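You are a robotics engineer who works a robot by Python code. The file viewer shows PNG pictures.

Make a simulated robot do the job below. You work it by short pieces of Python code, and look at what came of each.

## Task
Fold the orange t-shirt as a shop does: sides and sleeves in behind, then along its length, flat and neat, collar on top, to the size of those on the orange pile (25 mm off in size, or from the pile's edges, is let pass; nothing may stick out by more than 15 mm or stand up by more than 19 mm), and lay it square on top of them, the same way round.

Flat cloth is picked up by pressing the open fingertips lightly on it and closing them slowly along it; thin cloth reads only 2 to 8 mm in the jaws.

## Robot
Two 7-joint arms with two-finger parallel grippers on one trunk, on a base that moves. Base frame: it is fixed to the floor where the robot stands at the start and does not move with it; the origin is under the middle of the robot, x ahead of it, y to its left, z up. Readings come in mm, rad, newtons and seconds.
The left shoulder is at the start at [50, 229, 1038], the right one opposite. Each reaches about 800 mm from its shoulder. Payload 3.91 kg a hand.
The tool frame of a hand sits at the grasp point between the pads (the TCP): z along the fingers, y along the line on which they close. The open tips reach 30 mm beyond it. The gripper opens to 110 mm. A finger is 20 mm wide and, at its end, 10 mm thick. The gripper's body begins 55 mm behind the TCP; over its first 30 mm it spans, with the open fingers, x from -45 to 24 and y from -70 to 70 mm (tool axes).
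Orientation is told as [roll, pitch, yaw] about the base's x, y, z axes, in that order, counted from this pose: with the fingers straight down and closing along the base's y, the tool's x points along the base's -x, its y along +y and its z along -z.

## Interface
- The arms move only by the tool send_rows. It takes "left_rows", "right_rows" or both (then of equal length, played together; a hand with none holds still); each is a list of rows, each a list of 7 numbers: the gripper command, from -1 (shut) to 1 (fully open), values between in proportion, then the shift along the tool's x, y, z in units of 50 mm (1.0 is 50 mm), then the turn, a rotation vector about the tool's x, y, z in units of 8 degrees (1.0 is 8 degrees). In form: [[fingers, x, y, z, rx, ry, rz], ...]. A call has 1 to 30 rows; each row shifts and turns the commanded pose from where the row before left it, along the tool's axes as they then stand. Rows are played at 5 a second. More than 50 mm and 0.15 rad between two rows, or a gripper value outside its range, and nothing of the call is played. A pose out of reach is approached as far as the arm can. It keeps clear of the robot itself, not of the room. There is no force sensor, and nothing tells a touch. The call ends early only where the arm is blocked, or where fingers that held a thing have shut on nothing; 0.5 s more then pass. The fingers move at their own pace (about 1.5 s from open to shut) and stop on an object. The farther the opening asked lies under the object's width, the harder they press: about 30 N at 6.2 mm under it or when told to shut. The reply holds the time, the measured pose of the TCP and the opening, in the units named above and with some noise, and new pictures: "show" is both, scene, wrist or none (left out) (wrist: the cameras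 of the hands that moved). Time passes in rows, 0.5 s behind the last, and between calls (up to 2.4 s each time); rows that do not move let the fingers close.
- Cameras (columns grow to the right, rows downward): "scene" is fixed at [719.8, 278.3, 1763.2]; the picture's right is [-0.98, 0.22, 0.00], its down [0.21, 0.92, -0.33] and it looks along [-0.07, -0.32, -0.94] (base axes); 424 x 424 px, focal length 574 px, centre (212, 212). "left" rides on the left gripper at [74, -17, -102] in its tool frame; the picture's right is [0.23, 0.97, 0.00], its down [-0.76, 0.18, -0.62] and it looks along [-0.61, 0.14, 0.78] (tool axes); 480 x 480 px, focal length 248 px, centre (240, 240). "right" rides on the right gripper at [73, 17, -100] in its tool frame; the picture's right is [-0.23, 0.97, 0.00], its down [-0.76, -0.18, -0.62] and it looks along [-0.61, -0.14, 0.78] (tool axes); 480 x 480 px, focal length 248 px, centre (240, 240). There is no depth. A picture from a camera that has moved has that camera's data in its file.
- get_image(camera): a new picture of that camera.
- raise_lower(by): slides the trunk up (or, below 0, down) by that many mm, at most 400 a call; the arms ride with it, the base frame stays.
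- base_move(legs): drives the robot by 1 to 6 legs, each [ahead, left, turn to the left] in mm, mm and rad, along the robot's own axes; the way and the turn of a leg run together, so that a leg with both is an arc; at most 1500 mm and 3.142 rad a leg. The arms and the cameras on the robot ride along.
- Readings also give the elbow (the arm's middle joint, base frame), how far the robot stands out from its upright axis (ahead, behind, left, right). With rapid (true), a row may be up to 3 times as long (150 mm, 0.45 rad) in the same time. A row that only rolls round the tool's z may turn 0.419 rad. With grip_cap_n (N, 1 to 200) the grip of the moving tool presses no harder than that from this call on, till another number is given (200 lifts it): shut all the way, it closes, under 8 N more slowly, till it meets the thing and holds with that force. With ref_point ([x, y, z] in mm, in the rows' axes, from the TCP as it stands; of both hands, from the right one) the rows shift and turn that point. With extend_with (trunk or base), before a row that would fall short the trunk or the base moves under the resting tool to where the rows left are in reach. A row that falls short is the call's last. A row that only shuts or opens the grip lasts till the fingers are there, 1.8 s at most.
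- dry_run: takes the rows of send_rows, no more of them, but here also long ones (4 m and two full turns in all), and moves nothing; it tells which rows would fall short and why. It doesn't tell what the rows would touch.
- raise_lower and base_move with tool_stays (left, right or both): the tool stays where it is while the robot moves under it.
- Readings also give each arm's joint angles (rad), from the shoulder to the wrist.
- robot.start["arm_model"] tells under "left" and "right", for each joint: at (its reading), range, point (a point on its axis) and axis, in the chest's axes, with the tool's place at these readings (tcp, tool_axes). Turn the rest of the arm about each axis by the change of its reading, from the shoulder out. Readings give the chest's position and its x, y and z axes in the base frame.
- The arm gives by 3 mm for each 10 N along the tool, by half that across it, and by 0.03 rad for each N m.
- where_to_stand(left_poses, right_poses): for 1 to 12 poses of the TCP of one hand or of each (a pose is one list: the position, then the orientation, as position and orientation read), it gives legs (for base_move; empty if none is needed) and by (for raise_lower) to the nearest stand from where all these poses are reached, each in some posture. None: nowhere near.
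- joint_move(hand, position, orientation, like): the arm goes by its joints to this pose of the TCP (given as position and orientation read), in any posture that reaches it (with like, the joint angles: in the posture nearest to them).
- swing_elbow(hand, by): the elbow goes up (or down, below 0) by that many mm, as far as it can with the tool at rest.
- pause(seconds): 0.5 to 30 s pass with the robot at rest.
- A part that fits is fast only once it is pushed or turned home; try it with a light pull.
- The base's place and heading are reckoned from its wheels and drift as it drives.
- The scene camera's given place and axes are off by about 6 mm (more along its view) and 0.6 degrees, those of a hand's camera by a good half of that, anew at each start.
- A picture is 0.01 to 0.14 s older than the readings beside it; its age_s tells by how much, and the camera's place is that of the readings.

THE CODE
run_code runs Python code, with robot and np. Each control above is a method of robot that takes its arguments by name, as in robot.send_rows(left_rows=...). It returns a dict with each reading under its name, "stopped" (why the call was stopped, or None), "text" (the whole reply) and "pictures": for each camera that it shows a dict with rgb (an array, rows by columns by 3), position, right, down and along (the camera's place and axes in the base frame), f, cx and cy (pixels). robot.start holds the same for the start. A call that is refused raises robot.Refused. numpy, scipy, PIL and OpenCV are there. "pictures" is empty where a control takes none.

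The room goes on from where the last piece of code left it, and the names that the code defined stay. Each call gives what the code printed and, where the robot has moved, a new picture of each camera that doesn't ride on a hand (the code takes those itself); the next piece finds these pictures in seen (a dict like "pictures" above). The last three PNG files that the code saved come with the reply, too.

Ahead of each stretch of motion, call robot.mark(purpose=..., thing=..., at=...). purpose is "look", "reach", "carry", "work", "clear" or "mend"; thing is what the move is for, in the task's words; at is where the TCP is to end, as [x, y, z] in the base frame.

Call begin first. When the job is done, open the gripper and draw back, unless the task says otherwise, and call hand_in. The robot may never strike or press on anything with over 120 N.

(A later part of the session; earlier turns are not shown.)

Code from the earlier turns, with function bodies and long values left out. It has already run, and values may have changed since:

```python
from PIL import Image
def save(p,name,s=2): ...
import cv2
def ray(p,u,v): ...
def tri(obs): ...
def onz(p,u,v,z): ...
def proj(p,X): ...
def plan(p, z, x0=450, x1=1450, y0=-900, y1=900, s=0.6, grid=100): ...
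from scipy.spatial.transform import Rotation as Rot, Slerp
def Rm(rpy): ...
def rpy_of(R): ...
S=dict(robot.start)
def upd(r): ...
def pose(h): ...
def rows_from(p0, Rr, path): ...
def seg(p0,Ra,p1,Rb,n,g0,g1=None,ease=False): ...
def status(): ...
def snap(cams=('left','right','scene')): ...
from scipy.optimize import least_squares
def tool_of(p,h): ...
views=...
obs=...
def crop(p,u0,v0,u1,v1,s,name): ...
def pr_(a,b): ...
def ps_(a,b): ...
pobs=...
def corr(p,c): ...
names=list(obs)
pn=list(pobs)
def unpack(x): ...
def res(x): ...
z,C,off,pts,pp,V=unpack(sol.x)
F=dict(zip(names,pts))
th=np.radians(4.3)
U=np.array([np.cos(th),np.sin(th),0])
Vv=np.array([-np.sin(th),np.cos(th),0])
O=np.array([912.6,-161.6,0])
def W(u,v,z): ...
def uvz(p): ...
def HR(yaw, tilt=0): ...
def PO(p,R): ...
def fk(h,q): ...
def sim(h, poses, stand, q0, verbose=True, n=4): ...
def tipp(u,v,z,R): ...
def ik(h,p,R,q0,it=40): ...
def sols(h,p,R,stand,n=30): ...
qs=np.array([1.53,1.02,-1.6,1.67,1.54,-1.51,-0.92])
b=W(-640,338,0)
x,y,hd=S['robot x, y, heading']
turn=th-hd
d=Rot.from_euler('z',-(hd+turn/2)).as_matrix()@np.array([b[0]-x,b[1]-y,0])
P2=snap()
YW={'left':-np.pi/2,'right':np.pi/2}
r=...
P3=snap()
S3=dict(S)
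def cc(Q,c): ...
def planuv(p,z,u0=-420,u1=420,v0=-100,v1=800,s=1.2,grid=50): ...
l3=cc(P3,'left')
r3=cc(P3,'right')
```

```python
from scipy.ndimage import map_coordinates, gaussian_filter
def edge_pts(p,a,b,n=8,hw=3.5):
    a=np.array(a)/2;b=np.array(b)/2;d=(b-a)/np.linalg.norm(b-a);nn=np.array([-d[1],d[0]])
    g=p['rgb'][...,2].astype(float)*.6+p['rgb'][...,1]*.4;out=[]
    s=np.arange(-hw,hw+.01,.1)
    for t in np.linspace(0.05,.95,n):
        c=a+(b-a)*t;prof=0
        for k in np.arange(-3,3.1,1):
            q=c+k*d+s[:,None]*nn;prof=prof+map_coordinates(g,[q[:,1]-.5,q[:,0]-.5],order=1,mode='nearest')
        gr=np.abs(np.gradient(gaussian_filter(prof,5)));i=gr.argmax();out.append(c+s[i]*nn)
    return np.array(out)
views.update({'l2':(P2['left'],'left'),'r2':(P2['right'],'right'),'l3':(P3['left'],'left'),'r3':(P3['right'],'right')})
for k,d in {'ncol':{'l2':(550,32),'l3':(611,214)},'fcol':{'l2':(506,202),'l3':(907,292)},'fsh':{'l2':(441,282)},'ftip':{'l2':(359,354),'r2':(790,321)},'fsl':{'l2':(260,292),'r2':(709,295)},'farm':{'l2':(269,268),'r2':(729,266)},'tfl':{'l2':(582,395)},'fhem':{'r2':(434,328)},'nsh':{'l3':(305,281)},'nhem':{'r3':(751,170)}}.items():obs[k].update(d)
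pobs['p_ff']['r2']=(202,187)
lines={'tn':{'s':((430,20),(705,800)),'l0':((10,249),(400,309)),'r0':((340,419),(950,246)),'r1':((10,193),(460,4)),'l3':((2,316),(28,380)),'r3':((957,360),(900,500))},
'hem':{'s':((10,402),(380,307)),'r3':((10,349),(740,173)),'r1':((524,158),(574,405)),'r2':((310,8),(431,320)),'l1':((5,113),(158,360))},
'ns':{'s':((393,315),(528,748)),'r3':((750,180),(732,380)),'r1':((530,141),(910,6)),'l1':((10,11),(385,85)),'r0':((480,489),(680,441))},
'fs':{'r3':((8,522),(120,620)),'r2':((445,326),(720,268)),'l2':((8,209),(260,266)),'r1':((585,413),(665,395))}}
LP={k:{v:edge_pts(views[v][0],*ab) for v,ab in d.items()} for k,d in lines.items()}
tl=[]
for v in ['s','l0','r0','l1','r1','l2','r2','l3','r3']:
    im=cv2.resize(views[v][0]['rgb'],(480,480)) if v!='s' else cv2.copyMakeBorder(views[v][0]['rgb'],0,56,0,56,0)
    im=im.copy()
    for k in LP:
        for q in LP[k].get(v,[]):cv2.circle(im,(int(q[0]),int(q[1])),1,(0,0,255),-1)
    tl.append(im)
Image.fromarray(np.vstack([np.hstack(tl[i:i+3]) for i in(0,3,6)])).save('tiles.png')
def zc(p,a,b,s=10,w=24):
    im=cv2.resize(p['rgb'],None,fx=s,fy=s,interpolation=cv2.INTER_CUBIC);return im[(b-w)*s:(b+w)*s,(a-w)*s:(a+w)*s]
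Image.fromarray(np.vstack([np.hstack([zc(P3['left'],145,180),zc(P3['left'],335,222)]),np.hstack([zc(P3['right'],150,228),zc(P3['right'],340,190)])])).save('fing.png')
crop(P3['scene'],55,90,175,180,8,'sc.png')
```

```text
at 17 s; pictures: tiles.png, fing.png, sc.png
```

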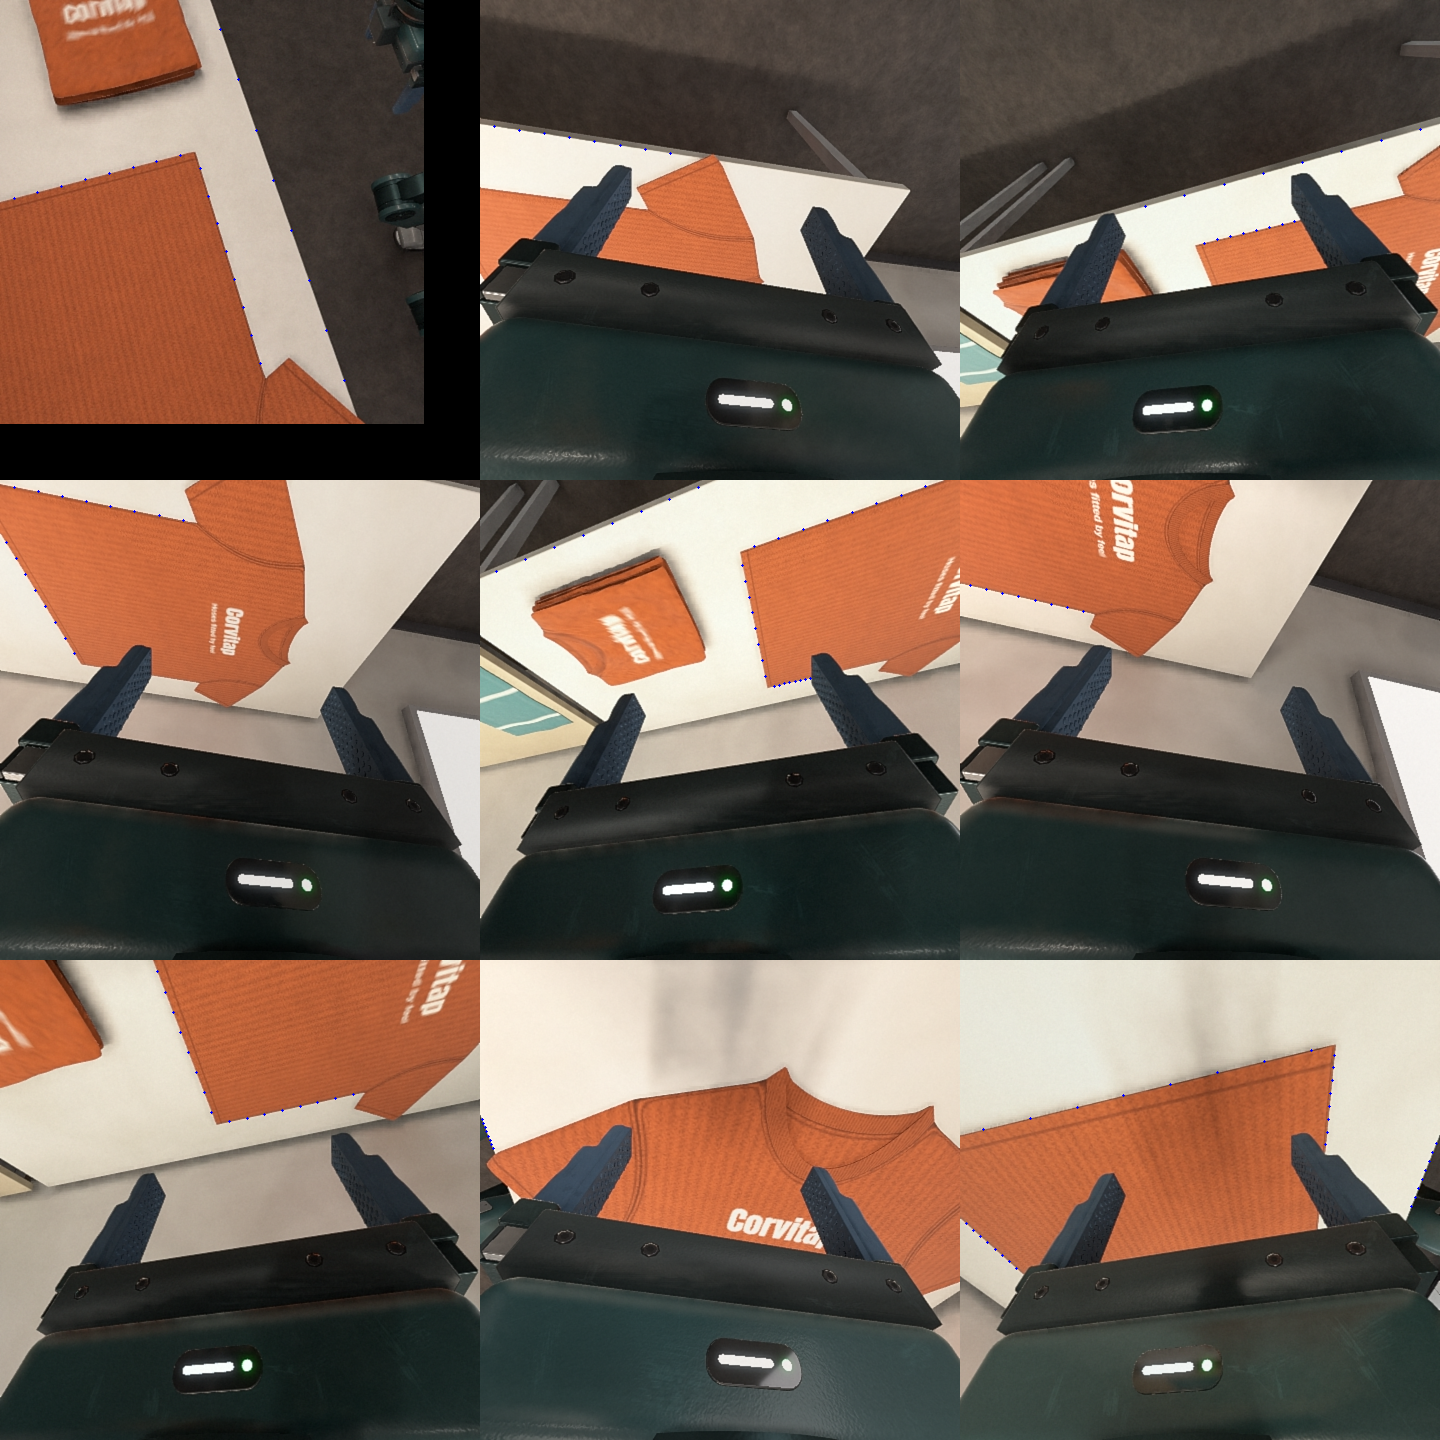

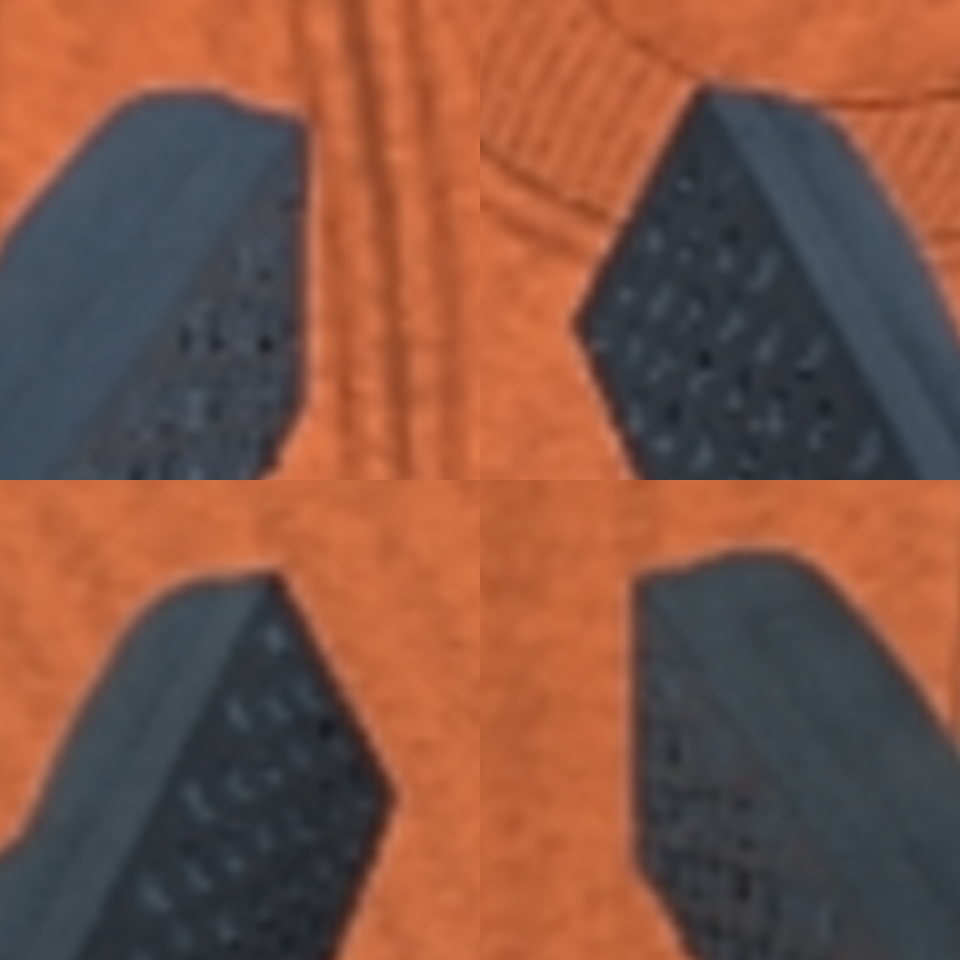

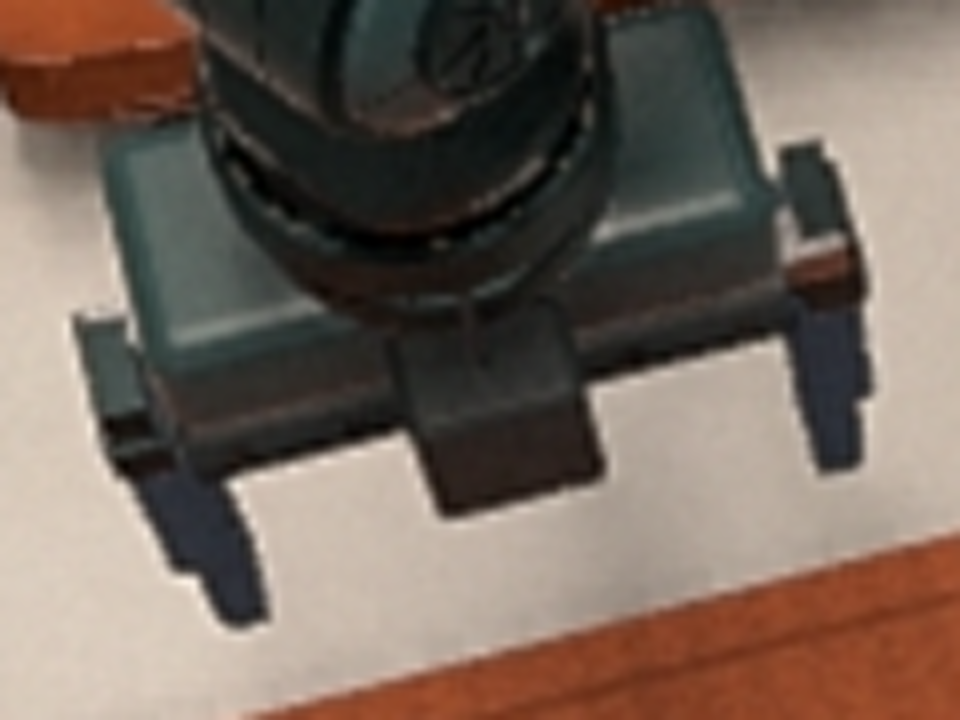

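```python
fing={'left':[((10,-55,30),(121+30.8,156+12.2)),((-10,-55,30),(121+30.4,156+40.6)),((10,55,30),(311+22.4,198+8.2)),((-10,55,30),(311+9.3,198+32.3))],
'right':[((10,-55,30),(126+27.7,204+8.8)),((-10,-55,30),(126+39.8,204+32)),((10,55,30),(316+15.2,166+9.7)),((-10,55,30),(316+15.4,166+38.8))]}
sfing=[((-10,-55,30),(55+270/8,90+620/8)),((-10,55,30),(55+818/8,90+474/8))]
def T3(h,St):return np.array(St[h+'_position'],float),Rm(St[h+'_orientation'])
for h in fing:
    p,R=T3(h,S3);print(h,[(proj(P3[h],p+R@np.array(a))-b).round(1) for a,b in fing[h]])
p,R=T3('right',S3);print([(proj(P3['scene'],p+R@np.array(a))-b).round(1) for a,b in sfing])
vk=['l0','r0','l1','r1','l2','r2','l3','r3'];lk=list(LP)
def rigid(q,c):
    Rz=Rot.from_euler('z',c[2]).as_matrix();cen=np.array([250.,130,0]);q=dict(q)
    q['position']=Rz@(q['position']-cen)+cen+[c[0],c[1],0]
    for k in('right','down','along'):q[k]=Rz@q[k]
    return q
def unpack(x):
    z=x[0];C={'scene':x[1:7],'left':x[7:13],'right':x[13:19]};od=x[19:22];i=22
    off=x[i:i+48].reshape(8,6);i+=48
    pts=x[i:i+2*len(names)].reshape(-1,2);i+=2*len(names);pp=x[i:i+3*len(pn)].reshape(-1,3);i+=3*len(pn);ln=x[i:].reshape(-1,2)
    V={}
    for k,(p,c) in views.items():
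        q=corr(p,C[c])
        if k!='s':q=corr(q,off[vk.index(k)])
        if k in('s','l0','r0','l1','r1'):q=rigid(q,od)
        V[k]=q
    return z,C,od,off,pts,pp,ln,V
def res(x):
    z,C,od,off,pts,pp,ln,V=unpack(x);r=[]
    for i,k in enumerate(names):
        for v,uv in obs[k].items(): r+=list((proj(V[v],[*pts[i],z-(3 if k[0]=='t' else 0)])-np.array(uv)/2)/(1.5 if k in('ftip','nsh') else .5))
    for i,k in enumerate(pn):
        for v,uv in pobs[k].items(): r+=list((proj(V[v],pp[i])-np.array(uv)/2)/1.2)
    for i,k in enumerate(lk):
        for v,Q in LP[k].items():
            for q in Q:
                X=onz(V[v],q[0],q[1],z-(3 if k=='tn' else 0));w=uvz(X);sc=np.linalg.norm(X-V[v]['position'])/V[v]['f']
                r.append(((w[1]-ln[i,0]-ln[i,1]*w[0]) if k=='hem' else (w[0]-ln[i,0]-ln[i,1]*w[1]))/sc/.8)
    for h in fing:
        p,R=T3(h,S3);q=corr(P3[h],C[h])
        for a,b in fing[h]:r+=list((proj(q,p+R@np.array(a))-b)/.7)
    p,R=T3('right',S3)
    for a,b in sfing:r+=list((proj(V['s'],p+R@np.array(a))-b)/2)
    r+=list(C['scene']/[4,4,8,.007,.007,.007])+list(C['left']/[2.5,2.5,4,.005,.005,.005])+list(C['right']/[2.5,2.5,4,.005,.005,.005])+list((off/[2,2,2,.004,.004,.004]).ravel())+list(od/[10,10,.02])
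    return np.array(r)
x0=np.r_[794,np.zeros(69),np.array([F[k] for k in names]).ravel(),pp.ravel(),[-375,0,0,0,-250,0,250,0]]
sol=least_squares(res,x0,x_scale='jac',loss='soft_l1',f_scale=2);z,C,od,off,pts,pp,ln,V=unpack(sol.x)
print('z',z,np.sqrt(np.linalg.inv(sol.jac.T@sol.jac)[0,0]),sol.cost,len(sol.fun),'\n',C,'\n',od,'\n',off,'\n',ln)
F=dict(zip(names,pts))
for k in F:print(k,uvz(F[k]).round(1))
for k,v in zip(pn,pp):print(k,uvz(v).round(1))
```

```text
left [array([-3.9, -2.6]), array([-3.6,  0.5]), array([-1.3, -0.7]), array([-1.9,  0.7])]
right [array([-7.3, -8.1]), array([-5.5, -5.3]), array([  2.6, -11.1]), array([ 2.3, -8.1])]
[array([ 2.6, -5. ]), array([ 0.1, -5. ])]
z 799.0819451381668 1.8383519752700501 39.35935704831128 355 
 {'scene': array([-1.955, -1.977, 18.674,  0.007, -0.005, -0.008]), 'left': array([ 0.032,  0.002, -1.926,  0.   , -0.01 ,  0.003]), 'right': array([-0.803, -3.805, -8.181, -0.001, -0.004, -0.004])} 
 [-6.202 -0.228  0.001] 
 [[-0.243  0.307  0.444 -0.    -0.     0.   ]
 [ 0.356  1.038 -0.963 -0.003  0.003 -0.002]
 [ 0.709 -0.81   0.834  0.001 -0.001  0.001]
 [-0.401 -1.031 -1.237  0.002  0.     0.   ]
 [-0.658 -0.17  -0.409  0.001  0.     0.002]
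 [-0.594  0.521 -0.758  0.     0.001 -0.   ]
 [-0.29  -1.238  0.066  0.001 -0.003 -0.   ]
 [-0.735  0.558 -0.851 -0.002 -0.009 -0.004]] 
 [[-384.301    0.004]
 [  -4.574   -0.004]
 [-263.063    0.002]
 [ 231.657    0.011]]
nsl [-307.8  392.2    0. ]
narm [-262.9  411.2    0. ]
nsh [-223.8  638.     0. ]
ncol [-88.  698.8   0. ]
fcol [ 68.2 698.8   0. ]
fsh [197.  638.8   0. ]
ftip [370.5 527.7   0. ]
fsl [282.8 390.6   0. ]
farm [236.9 409.2   0. ]
fhem [229.6  -3.4   0. ]
nhem [-262.7   -2.5    0. ]
ntip [-393.1  527.8    0. ]
tfl [359.8 909.    0. ]
tnl [-380.7  911.     0. ]
p_nf [-310.2 -153.1  846.6]
p_ff [ -46.4 -156.4  848.5]
p_t1 [ -93.9 -274.4  850.7]
p_t2 [-260.6 -276.4  850.9]
p_C [ -98.1 -303.2  851.4]
at 17 s; pictures: none, as the robot has not moved
```

```python
l3=cc(P3,'left');r3=cc(P3,'right')
for zz in(796,799,802):
    print(zz,[uvz(onz(l3,a/2,b/2,zz)).round(1) for a,b in[(611,214),(907,292),(305,281),(573,239),(910,325)]],uvz(onz(r3,751/2,170/2,zz)).round(1),uvz(onz(r3,*LP['fs']['r3'][3],zz)).round(1))
Image.fromarray(np.hstack([planuv(l3,799,-400,250,450,780,1.6),planuv(r3,799,-400,250,-60,270,1.6)])).save('plan.png')
Image.fromarray(planuv(V['r1'],849,-380,20,-560,-100,2.2)).save('pile_r.png')
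def SC(Q=None):
    p=(Q or snap(('scene',)))['scene'];return rigid(corr(p,C['scene']),od)
Image.fromarray(planuv(V['s'],849,-380,20,-560,-100,2.2)).save('pile_s.png')
```

```text
796 [array([-85.7, 697.5, 796. ]), array([ 73.7, 697.7, 796. ]), array([-224.4,  634.6,  796. ]), array([-99.3, 683.4, 796. ]), array([ 87.9, 683.4, 796. ])] [-267.4   -1.8  796. ] [227.3 153.1 796. ]
799 [array([-86.5, 697.9, 799. ]), array([ 71.1, 698.1, 799. ]), array([-223.6,  635.7,  799. ]), array([-99.9, 683.9, 799. ]), array([ 85.1, 684. , 799. ])] [-266.1   -2.4  799. ] [222.8 150.6 799. ]
802 [array([-87.3, 698.2, 802. ]), array([ 68.4, 698.5, 802. ]), array([-222.7,  636.8,  802. ]), array([-100.5,  684.5,  802. ]), array([ 82.3, 684.5, 802. ])] [-264.9   -3.1  802. ] [218.4 148.2 802. ]
at 17 s; pictures: plan.png, pile_r.png, pile_s.png
```

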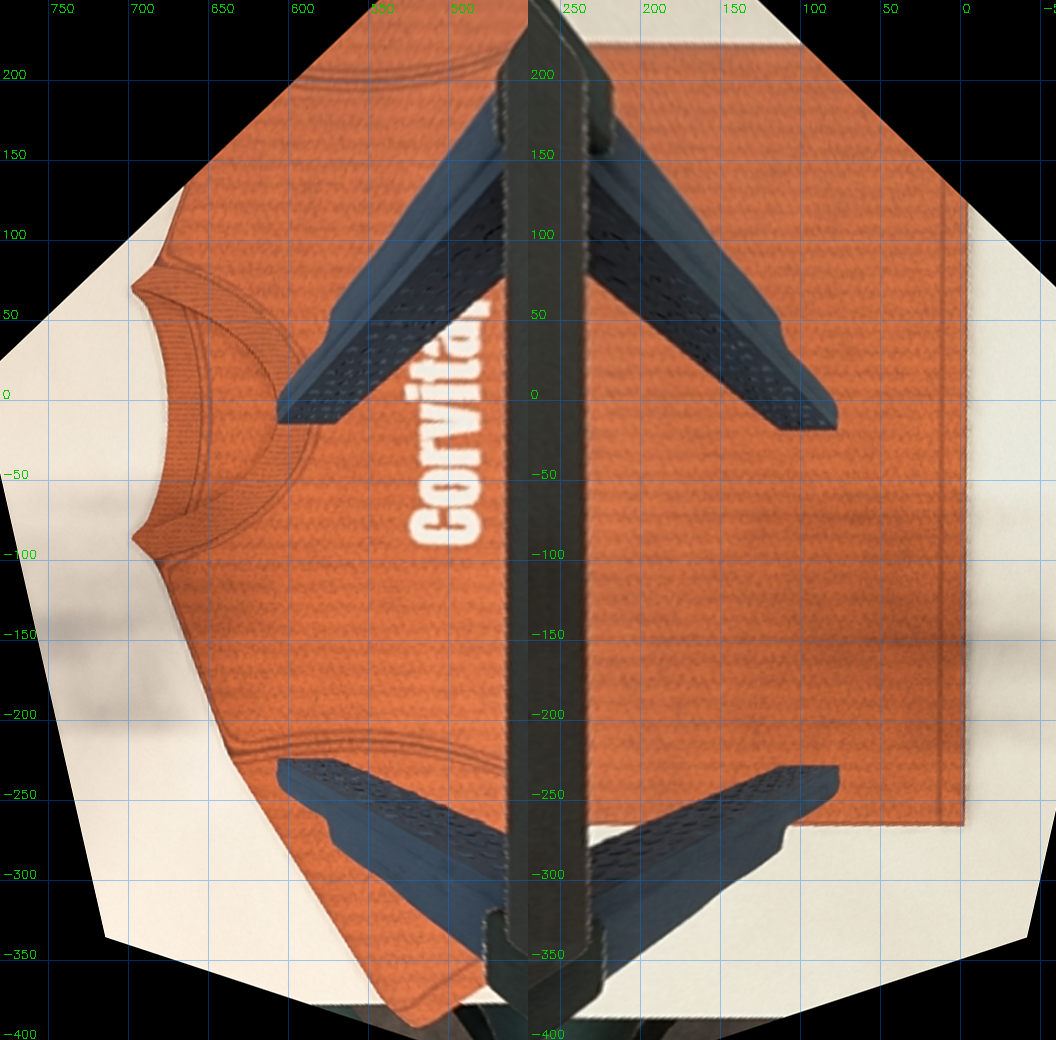

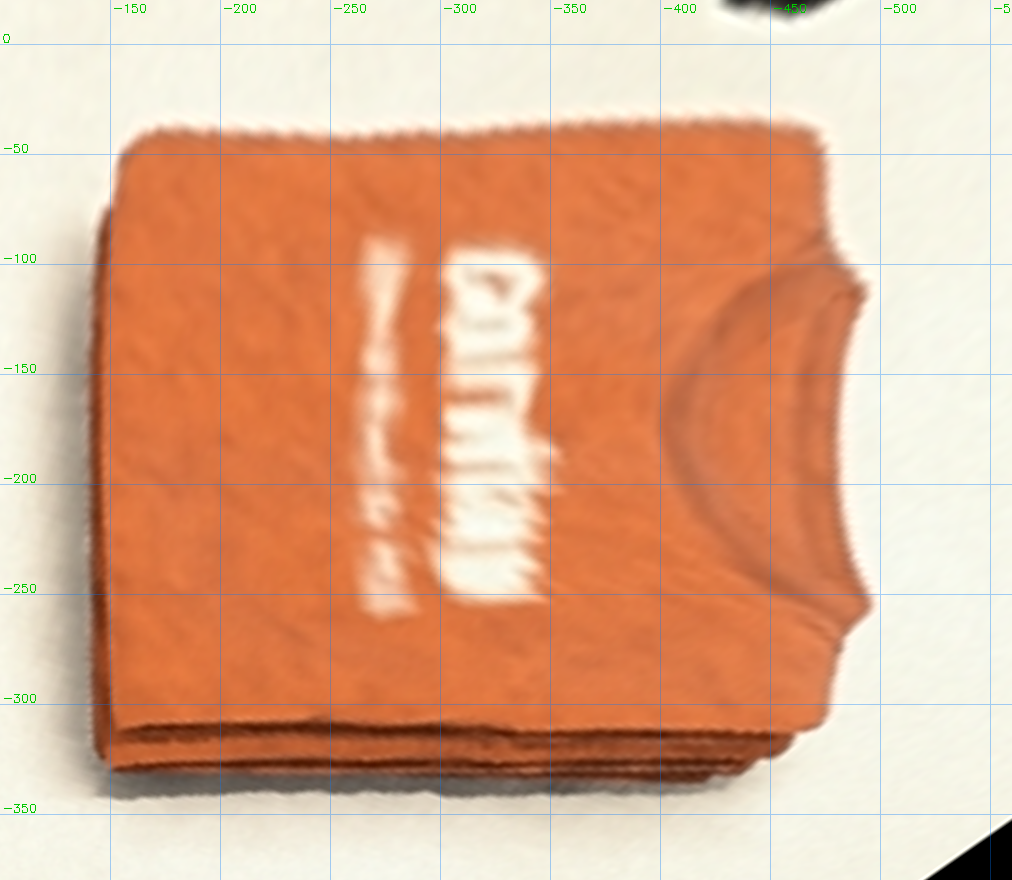

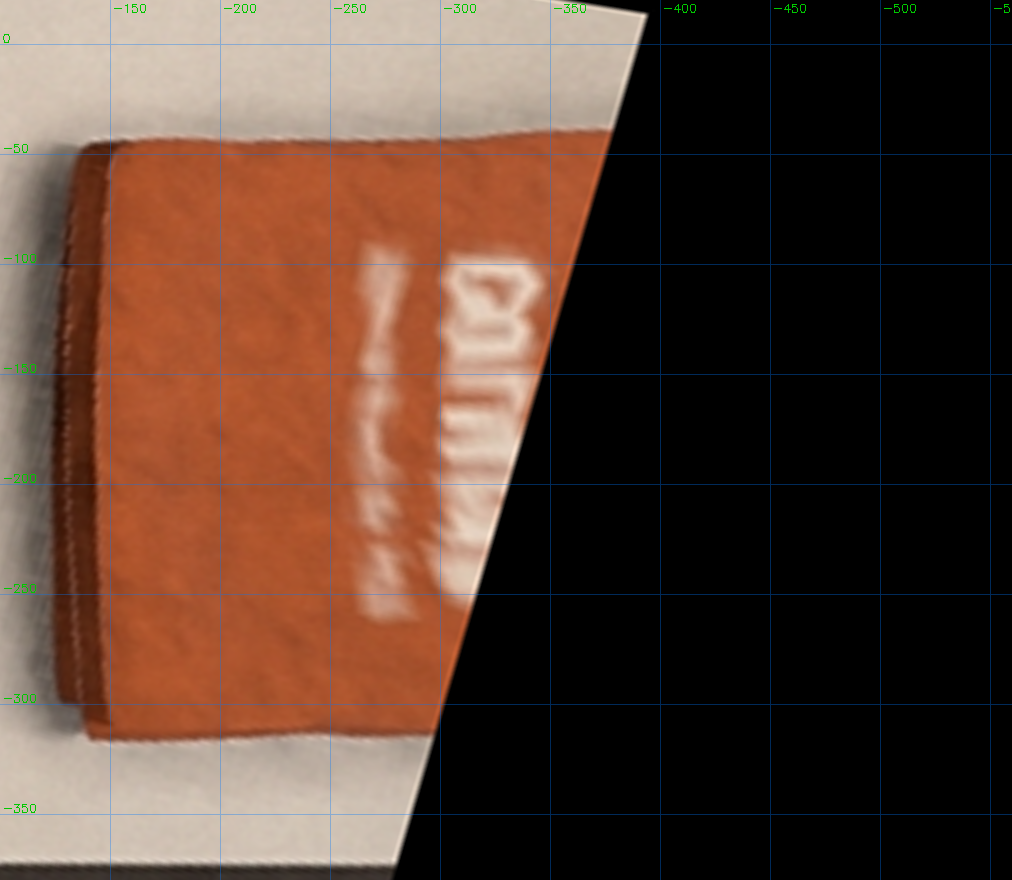

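```python
CMD={'left':[1.,W(-136,655,950),HR(YW['left'])],'right':[1.,W(-140,22,950),HR(YW['right'])]}
def G(w): return float(np.clip(w/55-1,-1,1))
def brief():
    for h in('left','right'):
        p,R=pose(h);print(h,'uvz',uvz(p).round(1),'off',(uvz(p)-uvz(CMD[h][1])).round(1),'rot off',Rot.from_matrix(R@CMD[h][2].T).as_rotvec().round(3),'w',S[h+'_gripper_width'],S[h+'_joint angles'])
    print('t',S['clock'],'chest',S['chest position'],'stopped',S['stopped'])
def mk(paths):
    n=max(len(p) for p in paths.values());kw={}
    for h,p in paths.items():
        p=list(p)+[p[-1]]*(n-len(p));kw[h+'_rows']=rows_from(CMD[h][1],CMD[h][2],p)
    return kw
def dry(**paths):
    r=robot.dry_run(**mk(paths));print(r['text']);return r
def play(opts={},**paths):
    r=upd(robot.send_rows(show='none',**mk(paths),**opts))
    for h,p in paths.items():CMD[h]=list(p[-1])
    if r['stopped']:print('STOPPED',r['text'])
    brief();return r
def chain(h,steps,start=None):
    # steps: (grip,pos,R,n[,ease])
    g,p,R=start or CMD[h];out=[]
    for s in steps:
        g1=g if s[0] is None else s[0];p1=p if s[1] is None else s[1];R1=R if s[2] is None else s[2]
        out+=seg(p,R,p1,R1,s[3],g,g1,ease=len(s)>4 and s[4]);g,p,R=g1,p1,R1
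    return out
GP={'left':(-146.5,641),'right':(-158,17)}
robot.mark(purpose='reach',thing='orange t-shirt',at=[float(a) for a in W(*GP['left'],826)])
play(**{h:chain(h,[(G(58),W(*GP[h],850),None,4,True),(None,W(*GP[h],834),None,2),(None,W(*GP[h],826),None,3)]) for h in GP})
P4=snap();brief();save(P4['left'],'left.png');save(P4['right'],'right.png')
```

```text
left uvz [-145.5  641.1  834.6] off [1.  0.1 8.6] rot off [-0.003 -0.009  0.002] w 57.5 [1.264, 0.885, -1.606, 1.485, 1.395, -1.278, -0.941]
right uvz [-157.8   17.1  830.6] off [0.2 0.1 4.6] rot off [ 0.    -0.002 -0.002] w 57.5 [1.251, 0.939, -1.609, 1.517, 1.393, -1.267, -0.962]
t 19.1 chest [246.5, 127.2, 1176.1] stopped None
left uvz [-145.5  641.1  834.6] off [1.  0.1 8.6] rot off [-0.003 -0.009  0.002] w 57.5 [1.264, 0.885, -1.606, 1.485, 1.395, -1.278, -0.941]
right uvz [-157.8   17.1  830.6] off [0.2 0.1 4.6] rot off [ 0.    -0.002 -0.002] w 57.5 [1.251, 0.939, -1.609, 1.517, 1.393, -1.267, -0.962]
t 19.1 chest [246.5, 127.2, 1176.1] stopped None
at 19 s; pictures: scene, left.png, right.png
```

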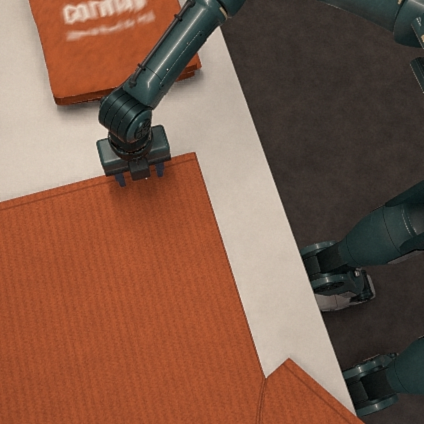

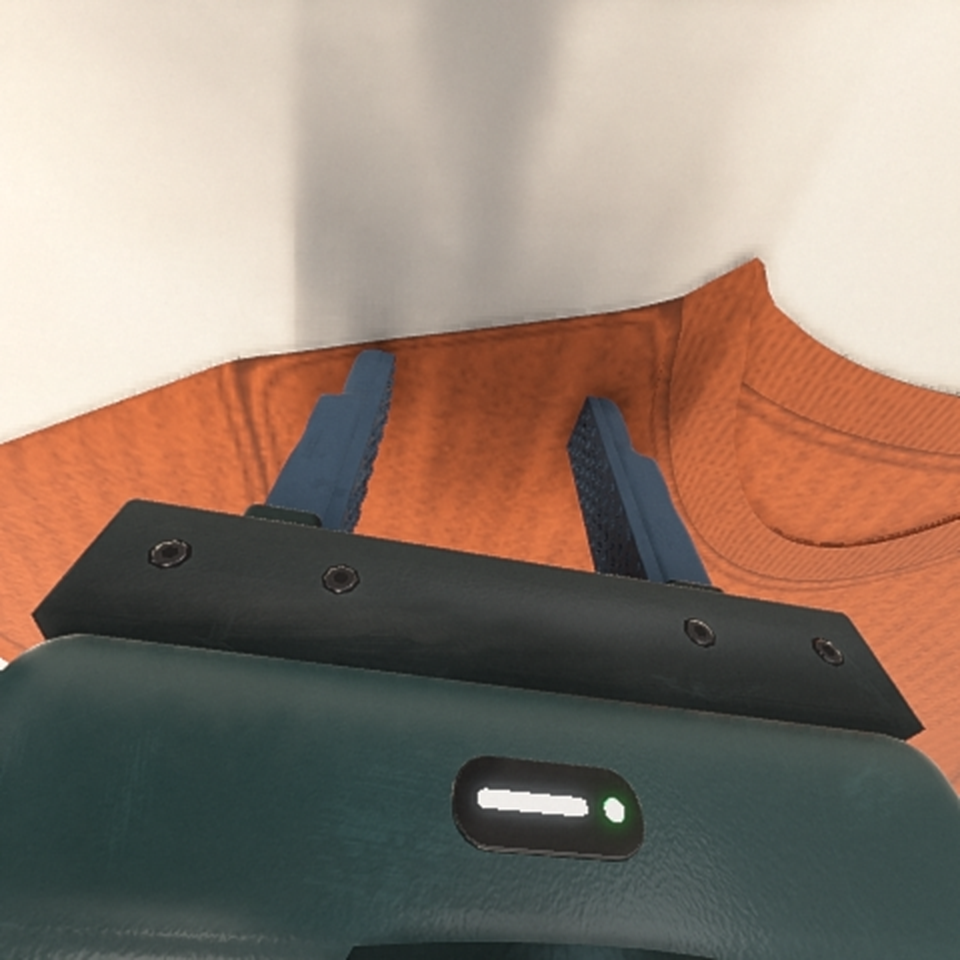

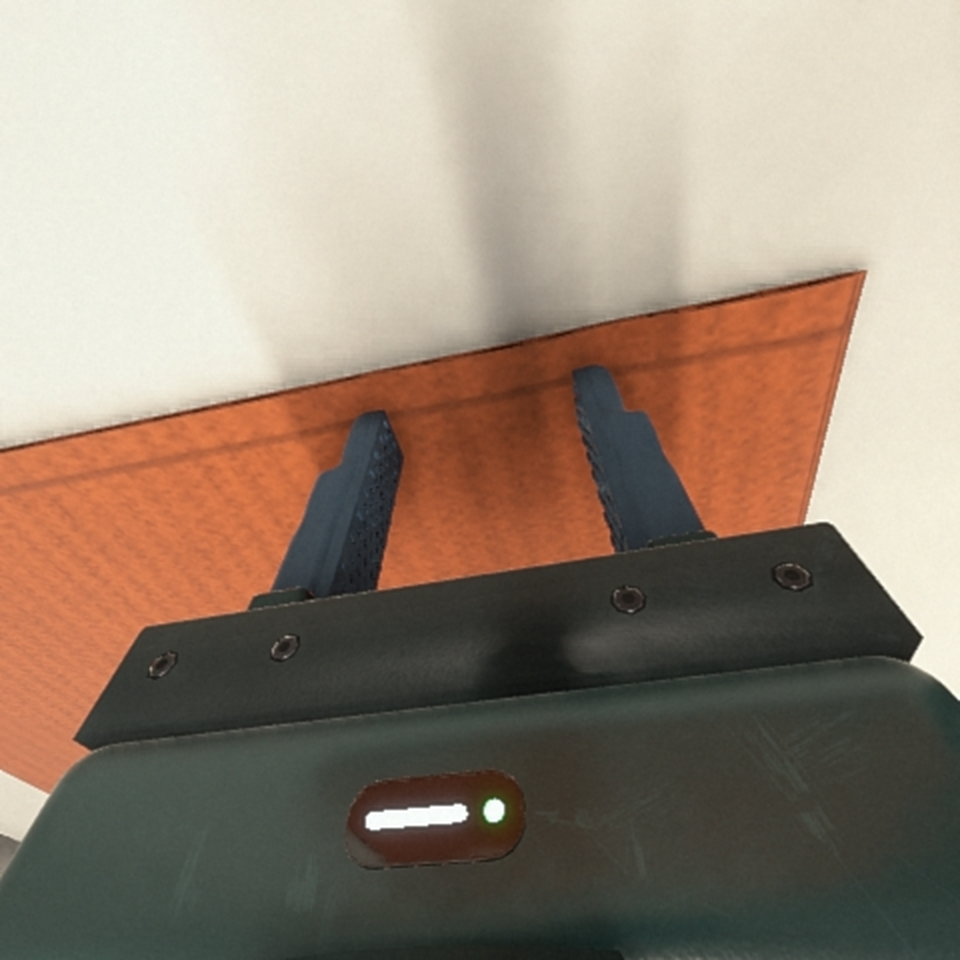

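```python
l4=cc(P4,'left');r4=cc(P4,'right')
print('ncol',uvz(onz(l4,759/2,258/2,807)),'nsh',uvz(onz(l4,237/2,359/2,807)),'nhem',uvz(onz(r4,866/2,270/2,803)))
ZT={'left':834.6,'right':830.6}
play(**{h:chain(h,[(None,W(*GP[h],ZT[h]-2.5),None,1),(G(0),None,None,14),(None,None,None,3)]) for h in GP})
P5=snap();brief();save(P5['left'],'left.png');save(P5['right'],'right.png')
```

```text
ncol [-89.179 697.764 807.   ] nsh [-218.043  640.784  807.   ] nhem [-262.528   -5.063  803.   ]
left uvz [-145.1  640.8  835.1] off [ 1.4 -0.2  3. ] rot off [-0.005 -0.003  0.002] w 5.8 [1.264, 0.887, -1.6, 1.487, 1.398, -1.285, -0.942]
right uvz [-157.    17.7  830.8] off [1.  0.7 2.7] rot off [-0.002 -0.     0.005] w 3.7 [1.251, 0.941, -1.607, 1.52, 1.391, -1.271, -0.965]
t 24.8 chest [247.8, 127.6, 1175.7] stopped None
left uvz [-145.1  640.8  835.1] off [ 1.4 -0.2  3. ] rot off [-0.005 -0.003  0.002] w 5.8 [1.264, 0.887, -1.6, 1.487, 1.398, -1.285, -0.942]
right uvz [-157.    17.7  830.8] off [1.  0.7 2.7] rot off [-0.002 -0.     0.005] w 3.7 [1.251, 0.941, -1.607, 1.52, 1.391, -1.271, -0.965]
t 24.8 chest [247.8, 127.6, 1175.7] stopped None
at 25 s; pictures: scene, left.png, right.png
```

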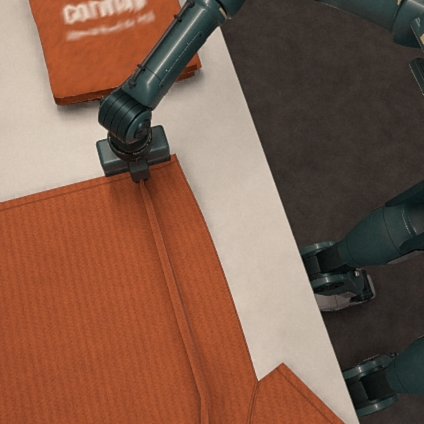

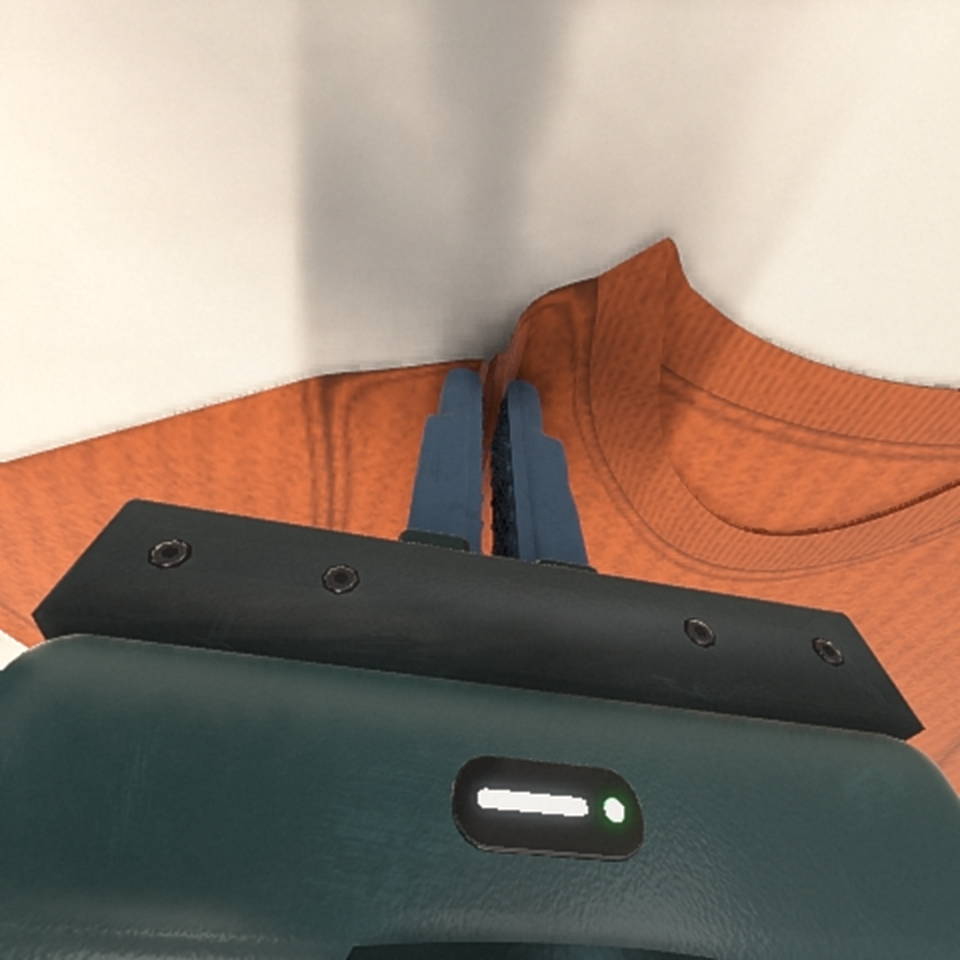

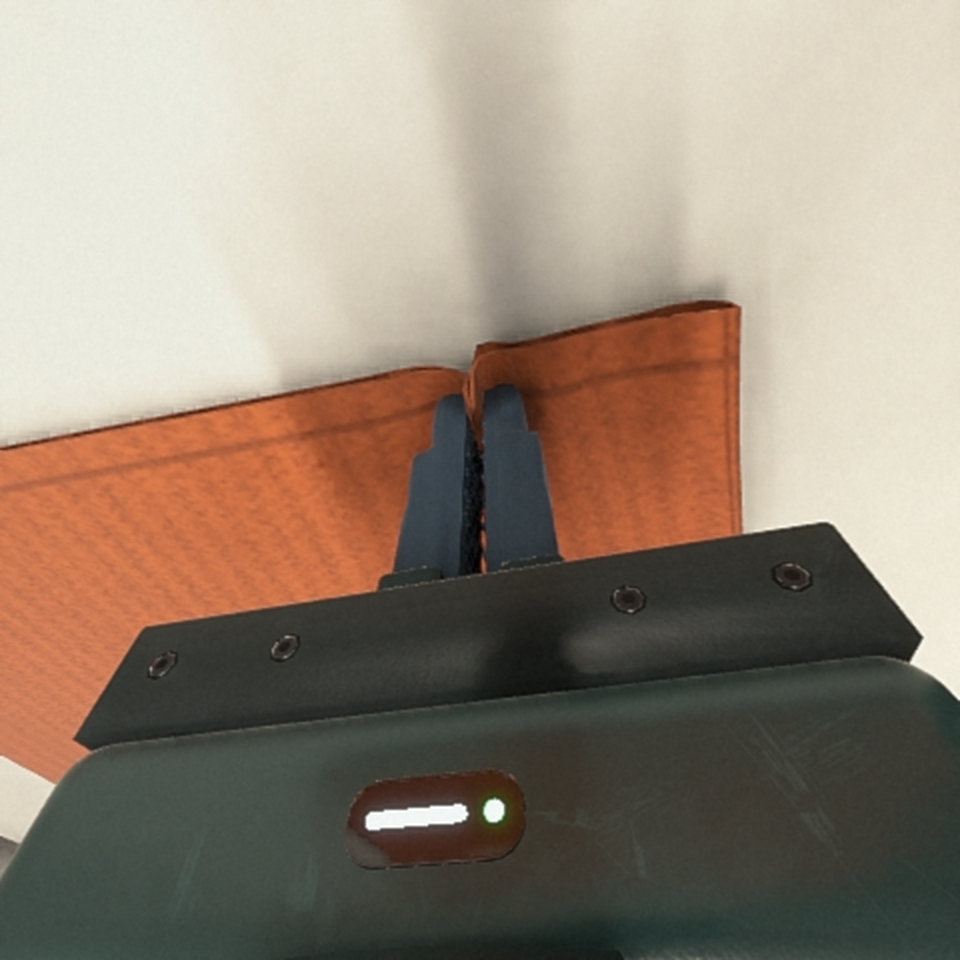

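```python
def gam(p,g=.7):
    q=dict(p);q['rgb']=(255*(p['rgb']/255.)**g).astype(np.uint8);return q
crop(gam(P5['right']),190,135,390,245,6,'right.png');crop(gam(P5['left']),195,130,315,230,8,'left.png')
Image.fromarray(planuv(SC(P5),803,-420,150,-100,480,1.6)).save('plan.png')
```

```text
at 25 s; pictures: right.png, left.png, plan.png
```

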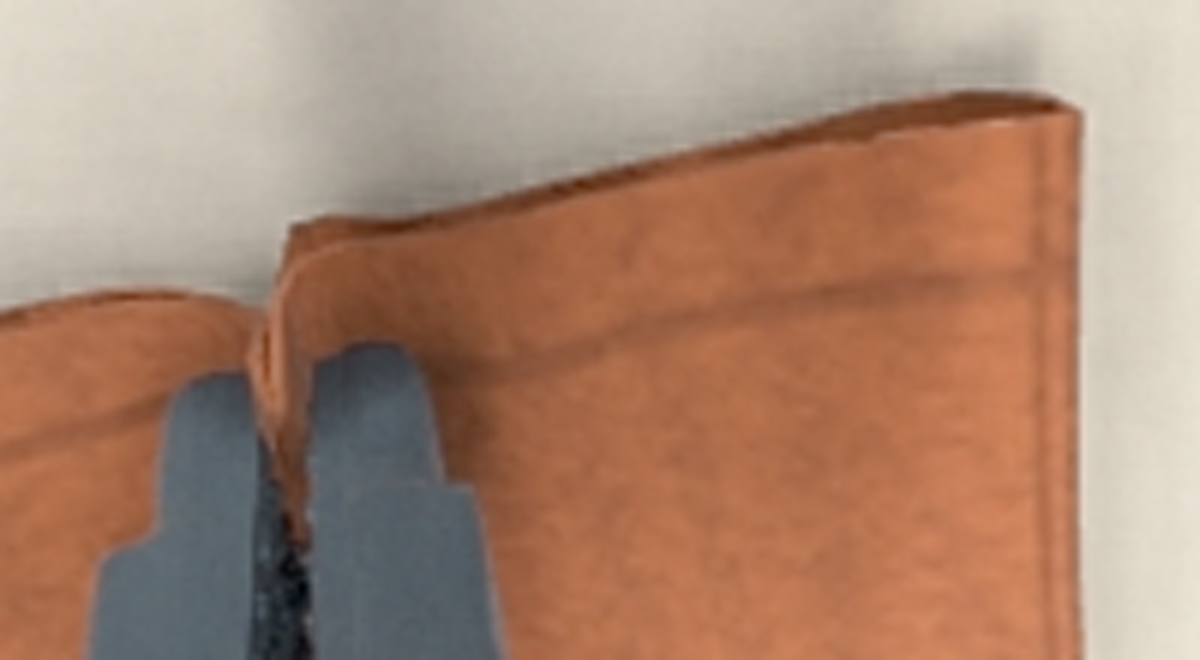

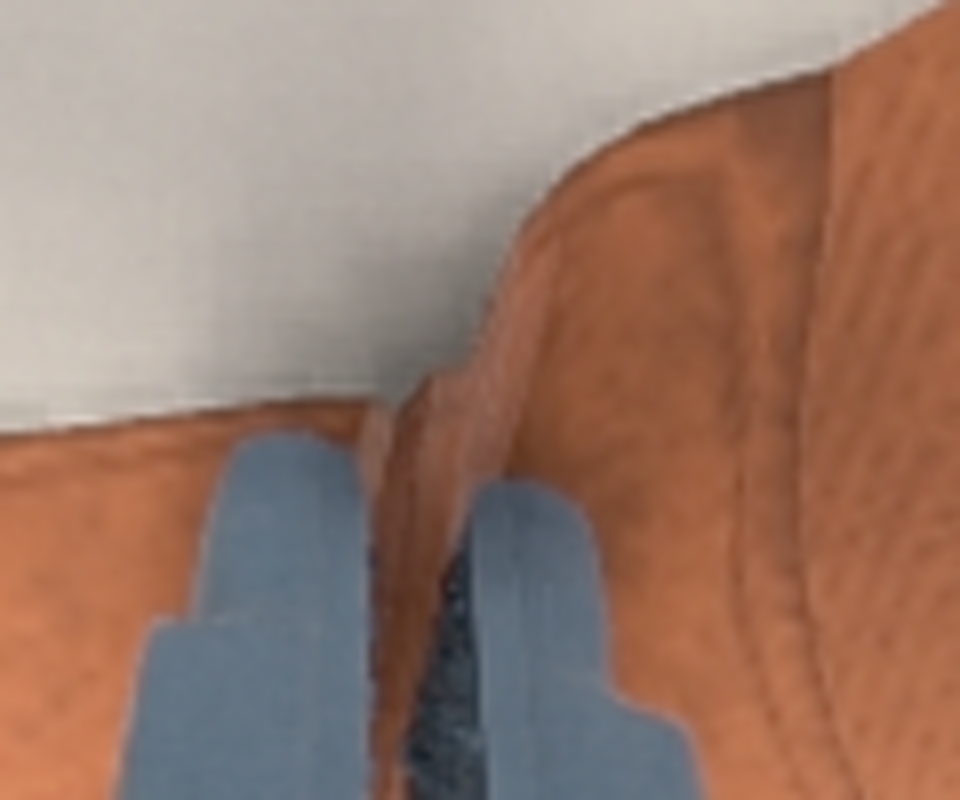

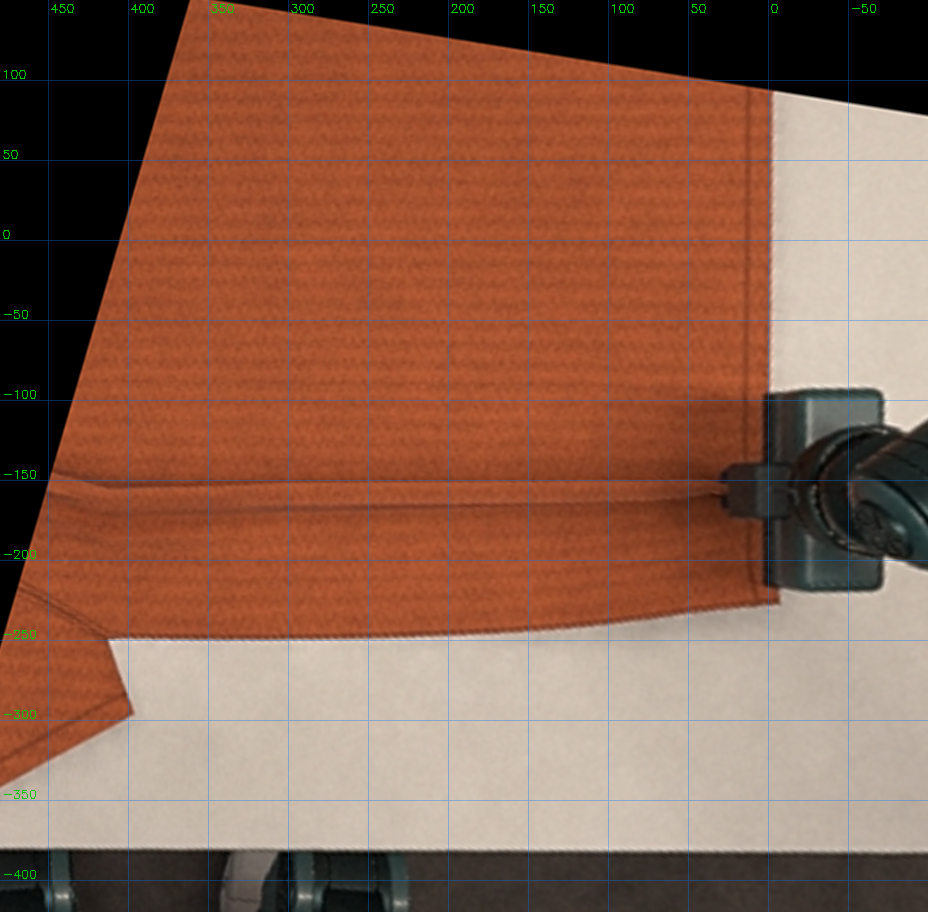

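```python
TB={'left':804.,'right':800.};DU={'left':4.,'right':-4.}
def HP(h,u,hgt,tilt,dv=0):
    R=HR(YW[h],tilt);sg=1 if h=='left' else -1
    return W(u+DU[h],GP[h][1]+sg*dv,TB[h]+hgt)-R[:,2]*30,R
def both(steps,g=None):
    # steps: (u,height,tilt,dv,n)
    return {h:chain(h,[(g,*HP(h,u,hh,t,dv),n) for u,hh,t,dv,n in steps]) for h in('left','right')}
full=[(-152,20,0,0,2),(-165,160,0.08,1,5),(-250,400,0.35,1,8),(-300,500,0.5,1,4),(-310,525,0.55,1,2)]
dry(**both(full))
robot.mark(purpose='work',thing='orange t-shirt',at=[float(a) for a in HP('left',-165,160,.08)[0]])
play(**both(full[:2]))
P6=snap();save(gam(P6['left'],.8),'left.png');save(gam(P6['right'],.8),'right.png');save(P6['scene'],'scene.png')
```

```text
every row is in reach
left uvz [-162.5  642.1  993.6] off [ 0.9  0.1 -0.3] rot off [0.002 0.002 0.004] w 5.5 [1.517, 1.038, -1.482, 1.761, 1.497, -1.56, -0.848]
right uvz [-171.1   16.4  989.6] off [ 0.3  0.4 -0.3] rot off [ 0.    -0.001  0.   ] w 3.7 [1.503, 1.096, -1.475, 1.782, 1.497, -1.55, -0.888]
t 27.2 chest [248.6, 127.4, 1176.5] stopped None
at 27 s; pictures: scene, left.png, right.png, scene.png
```

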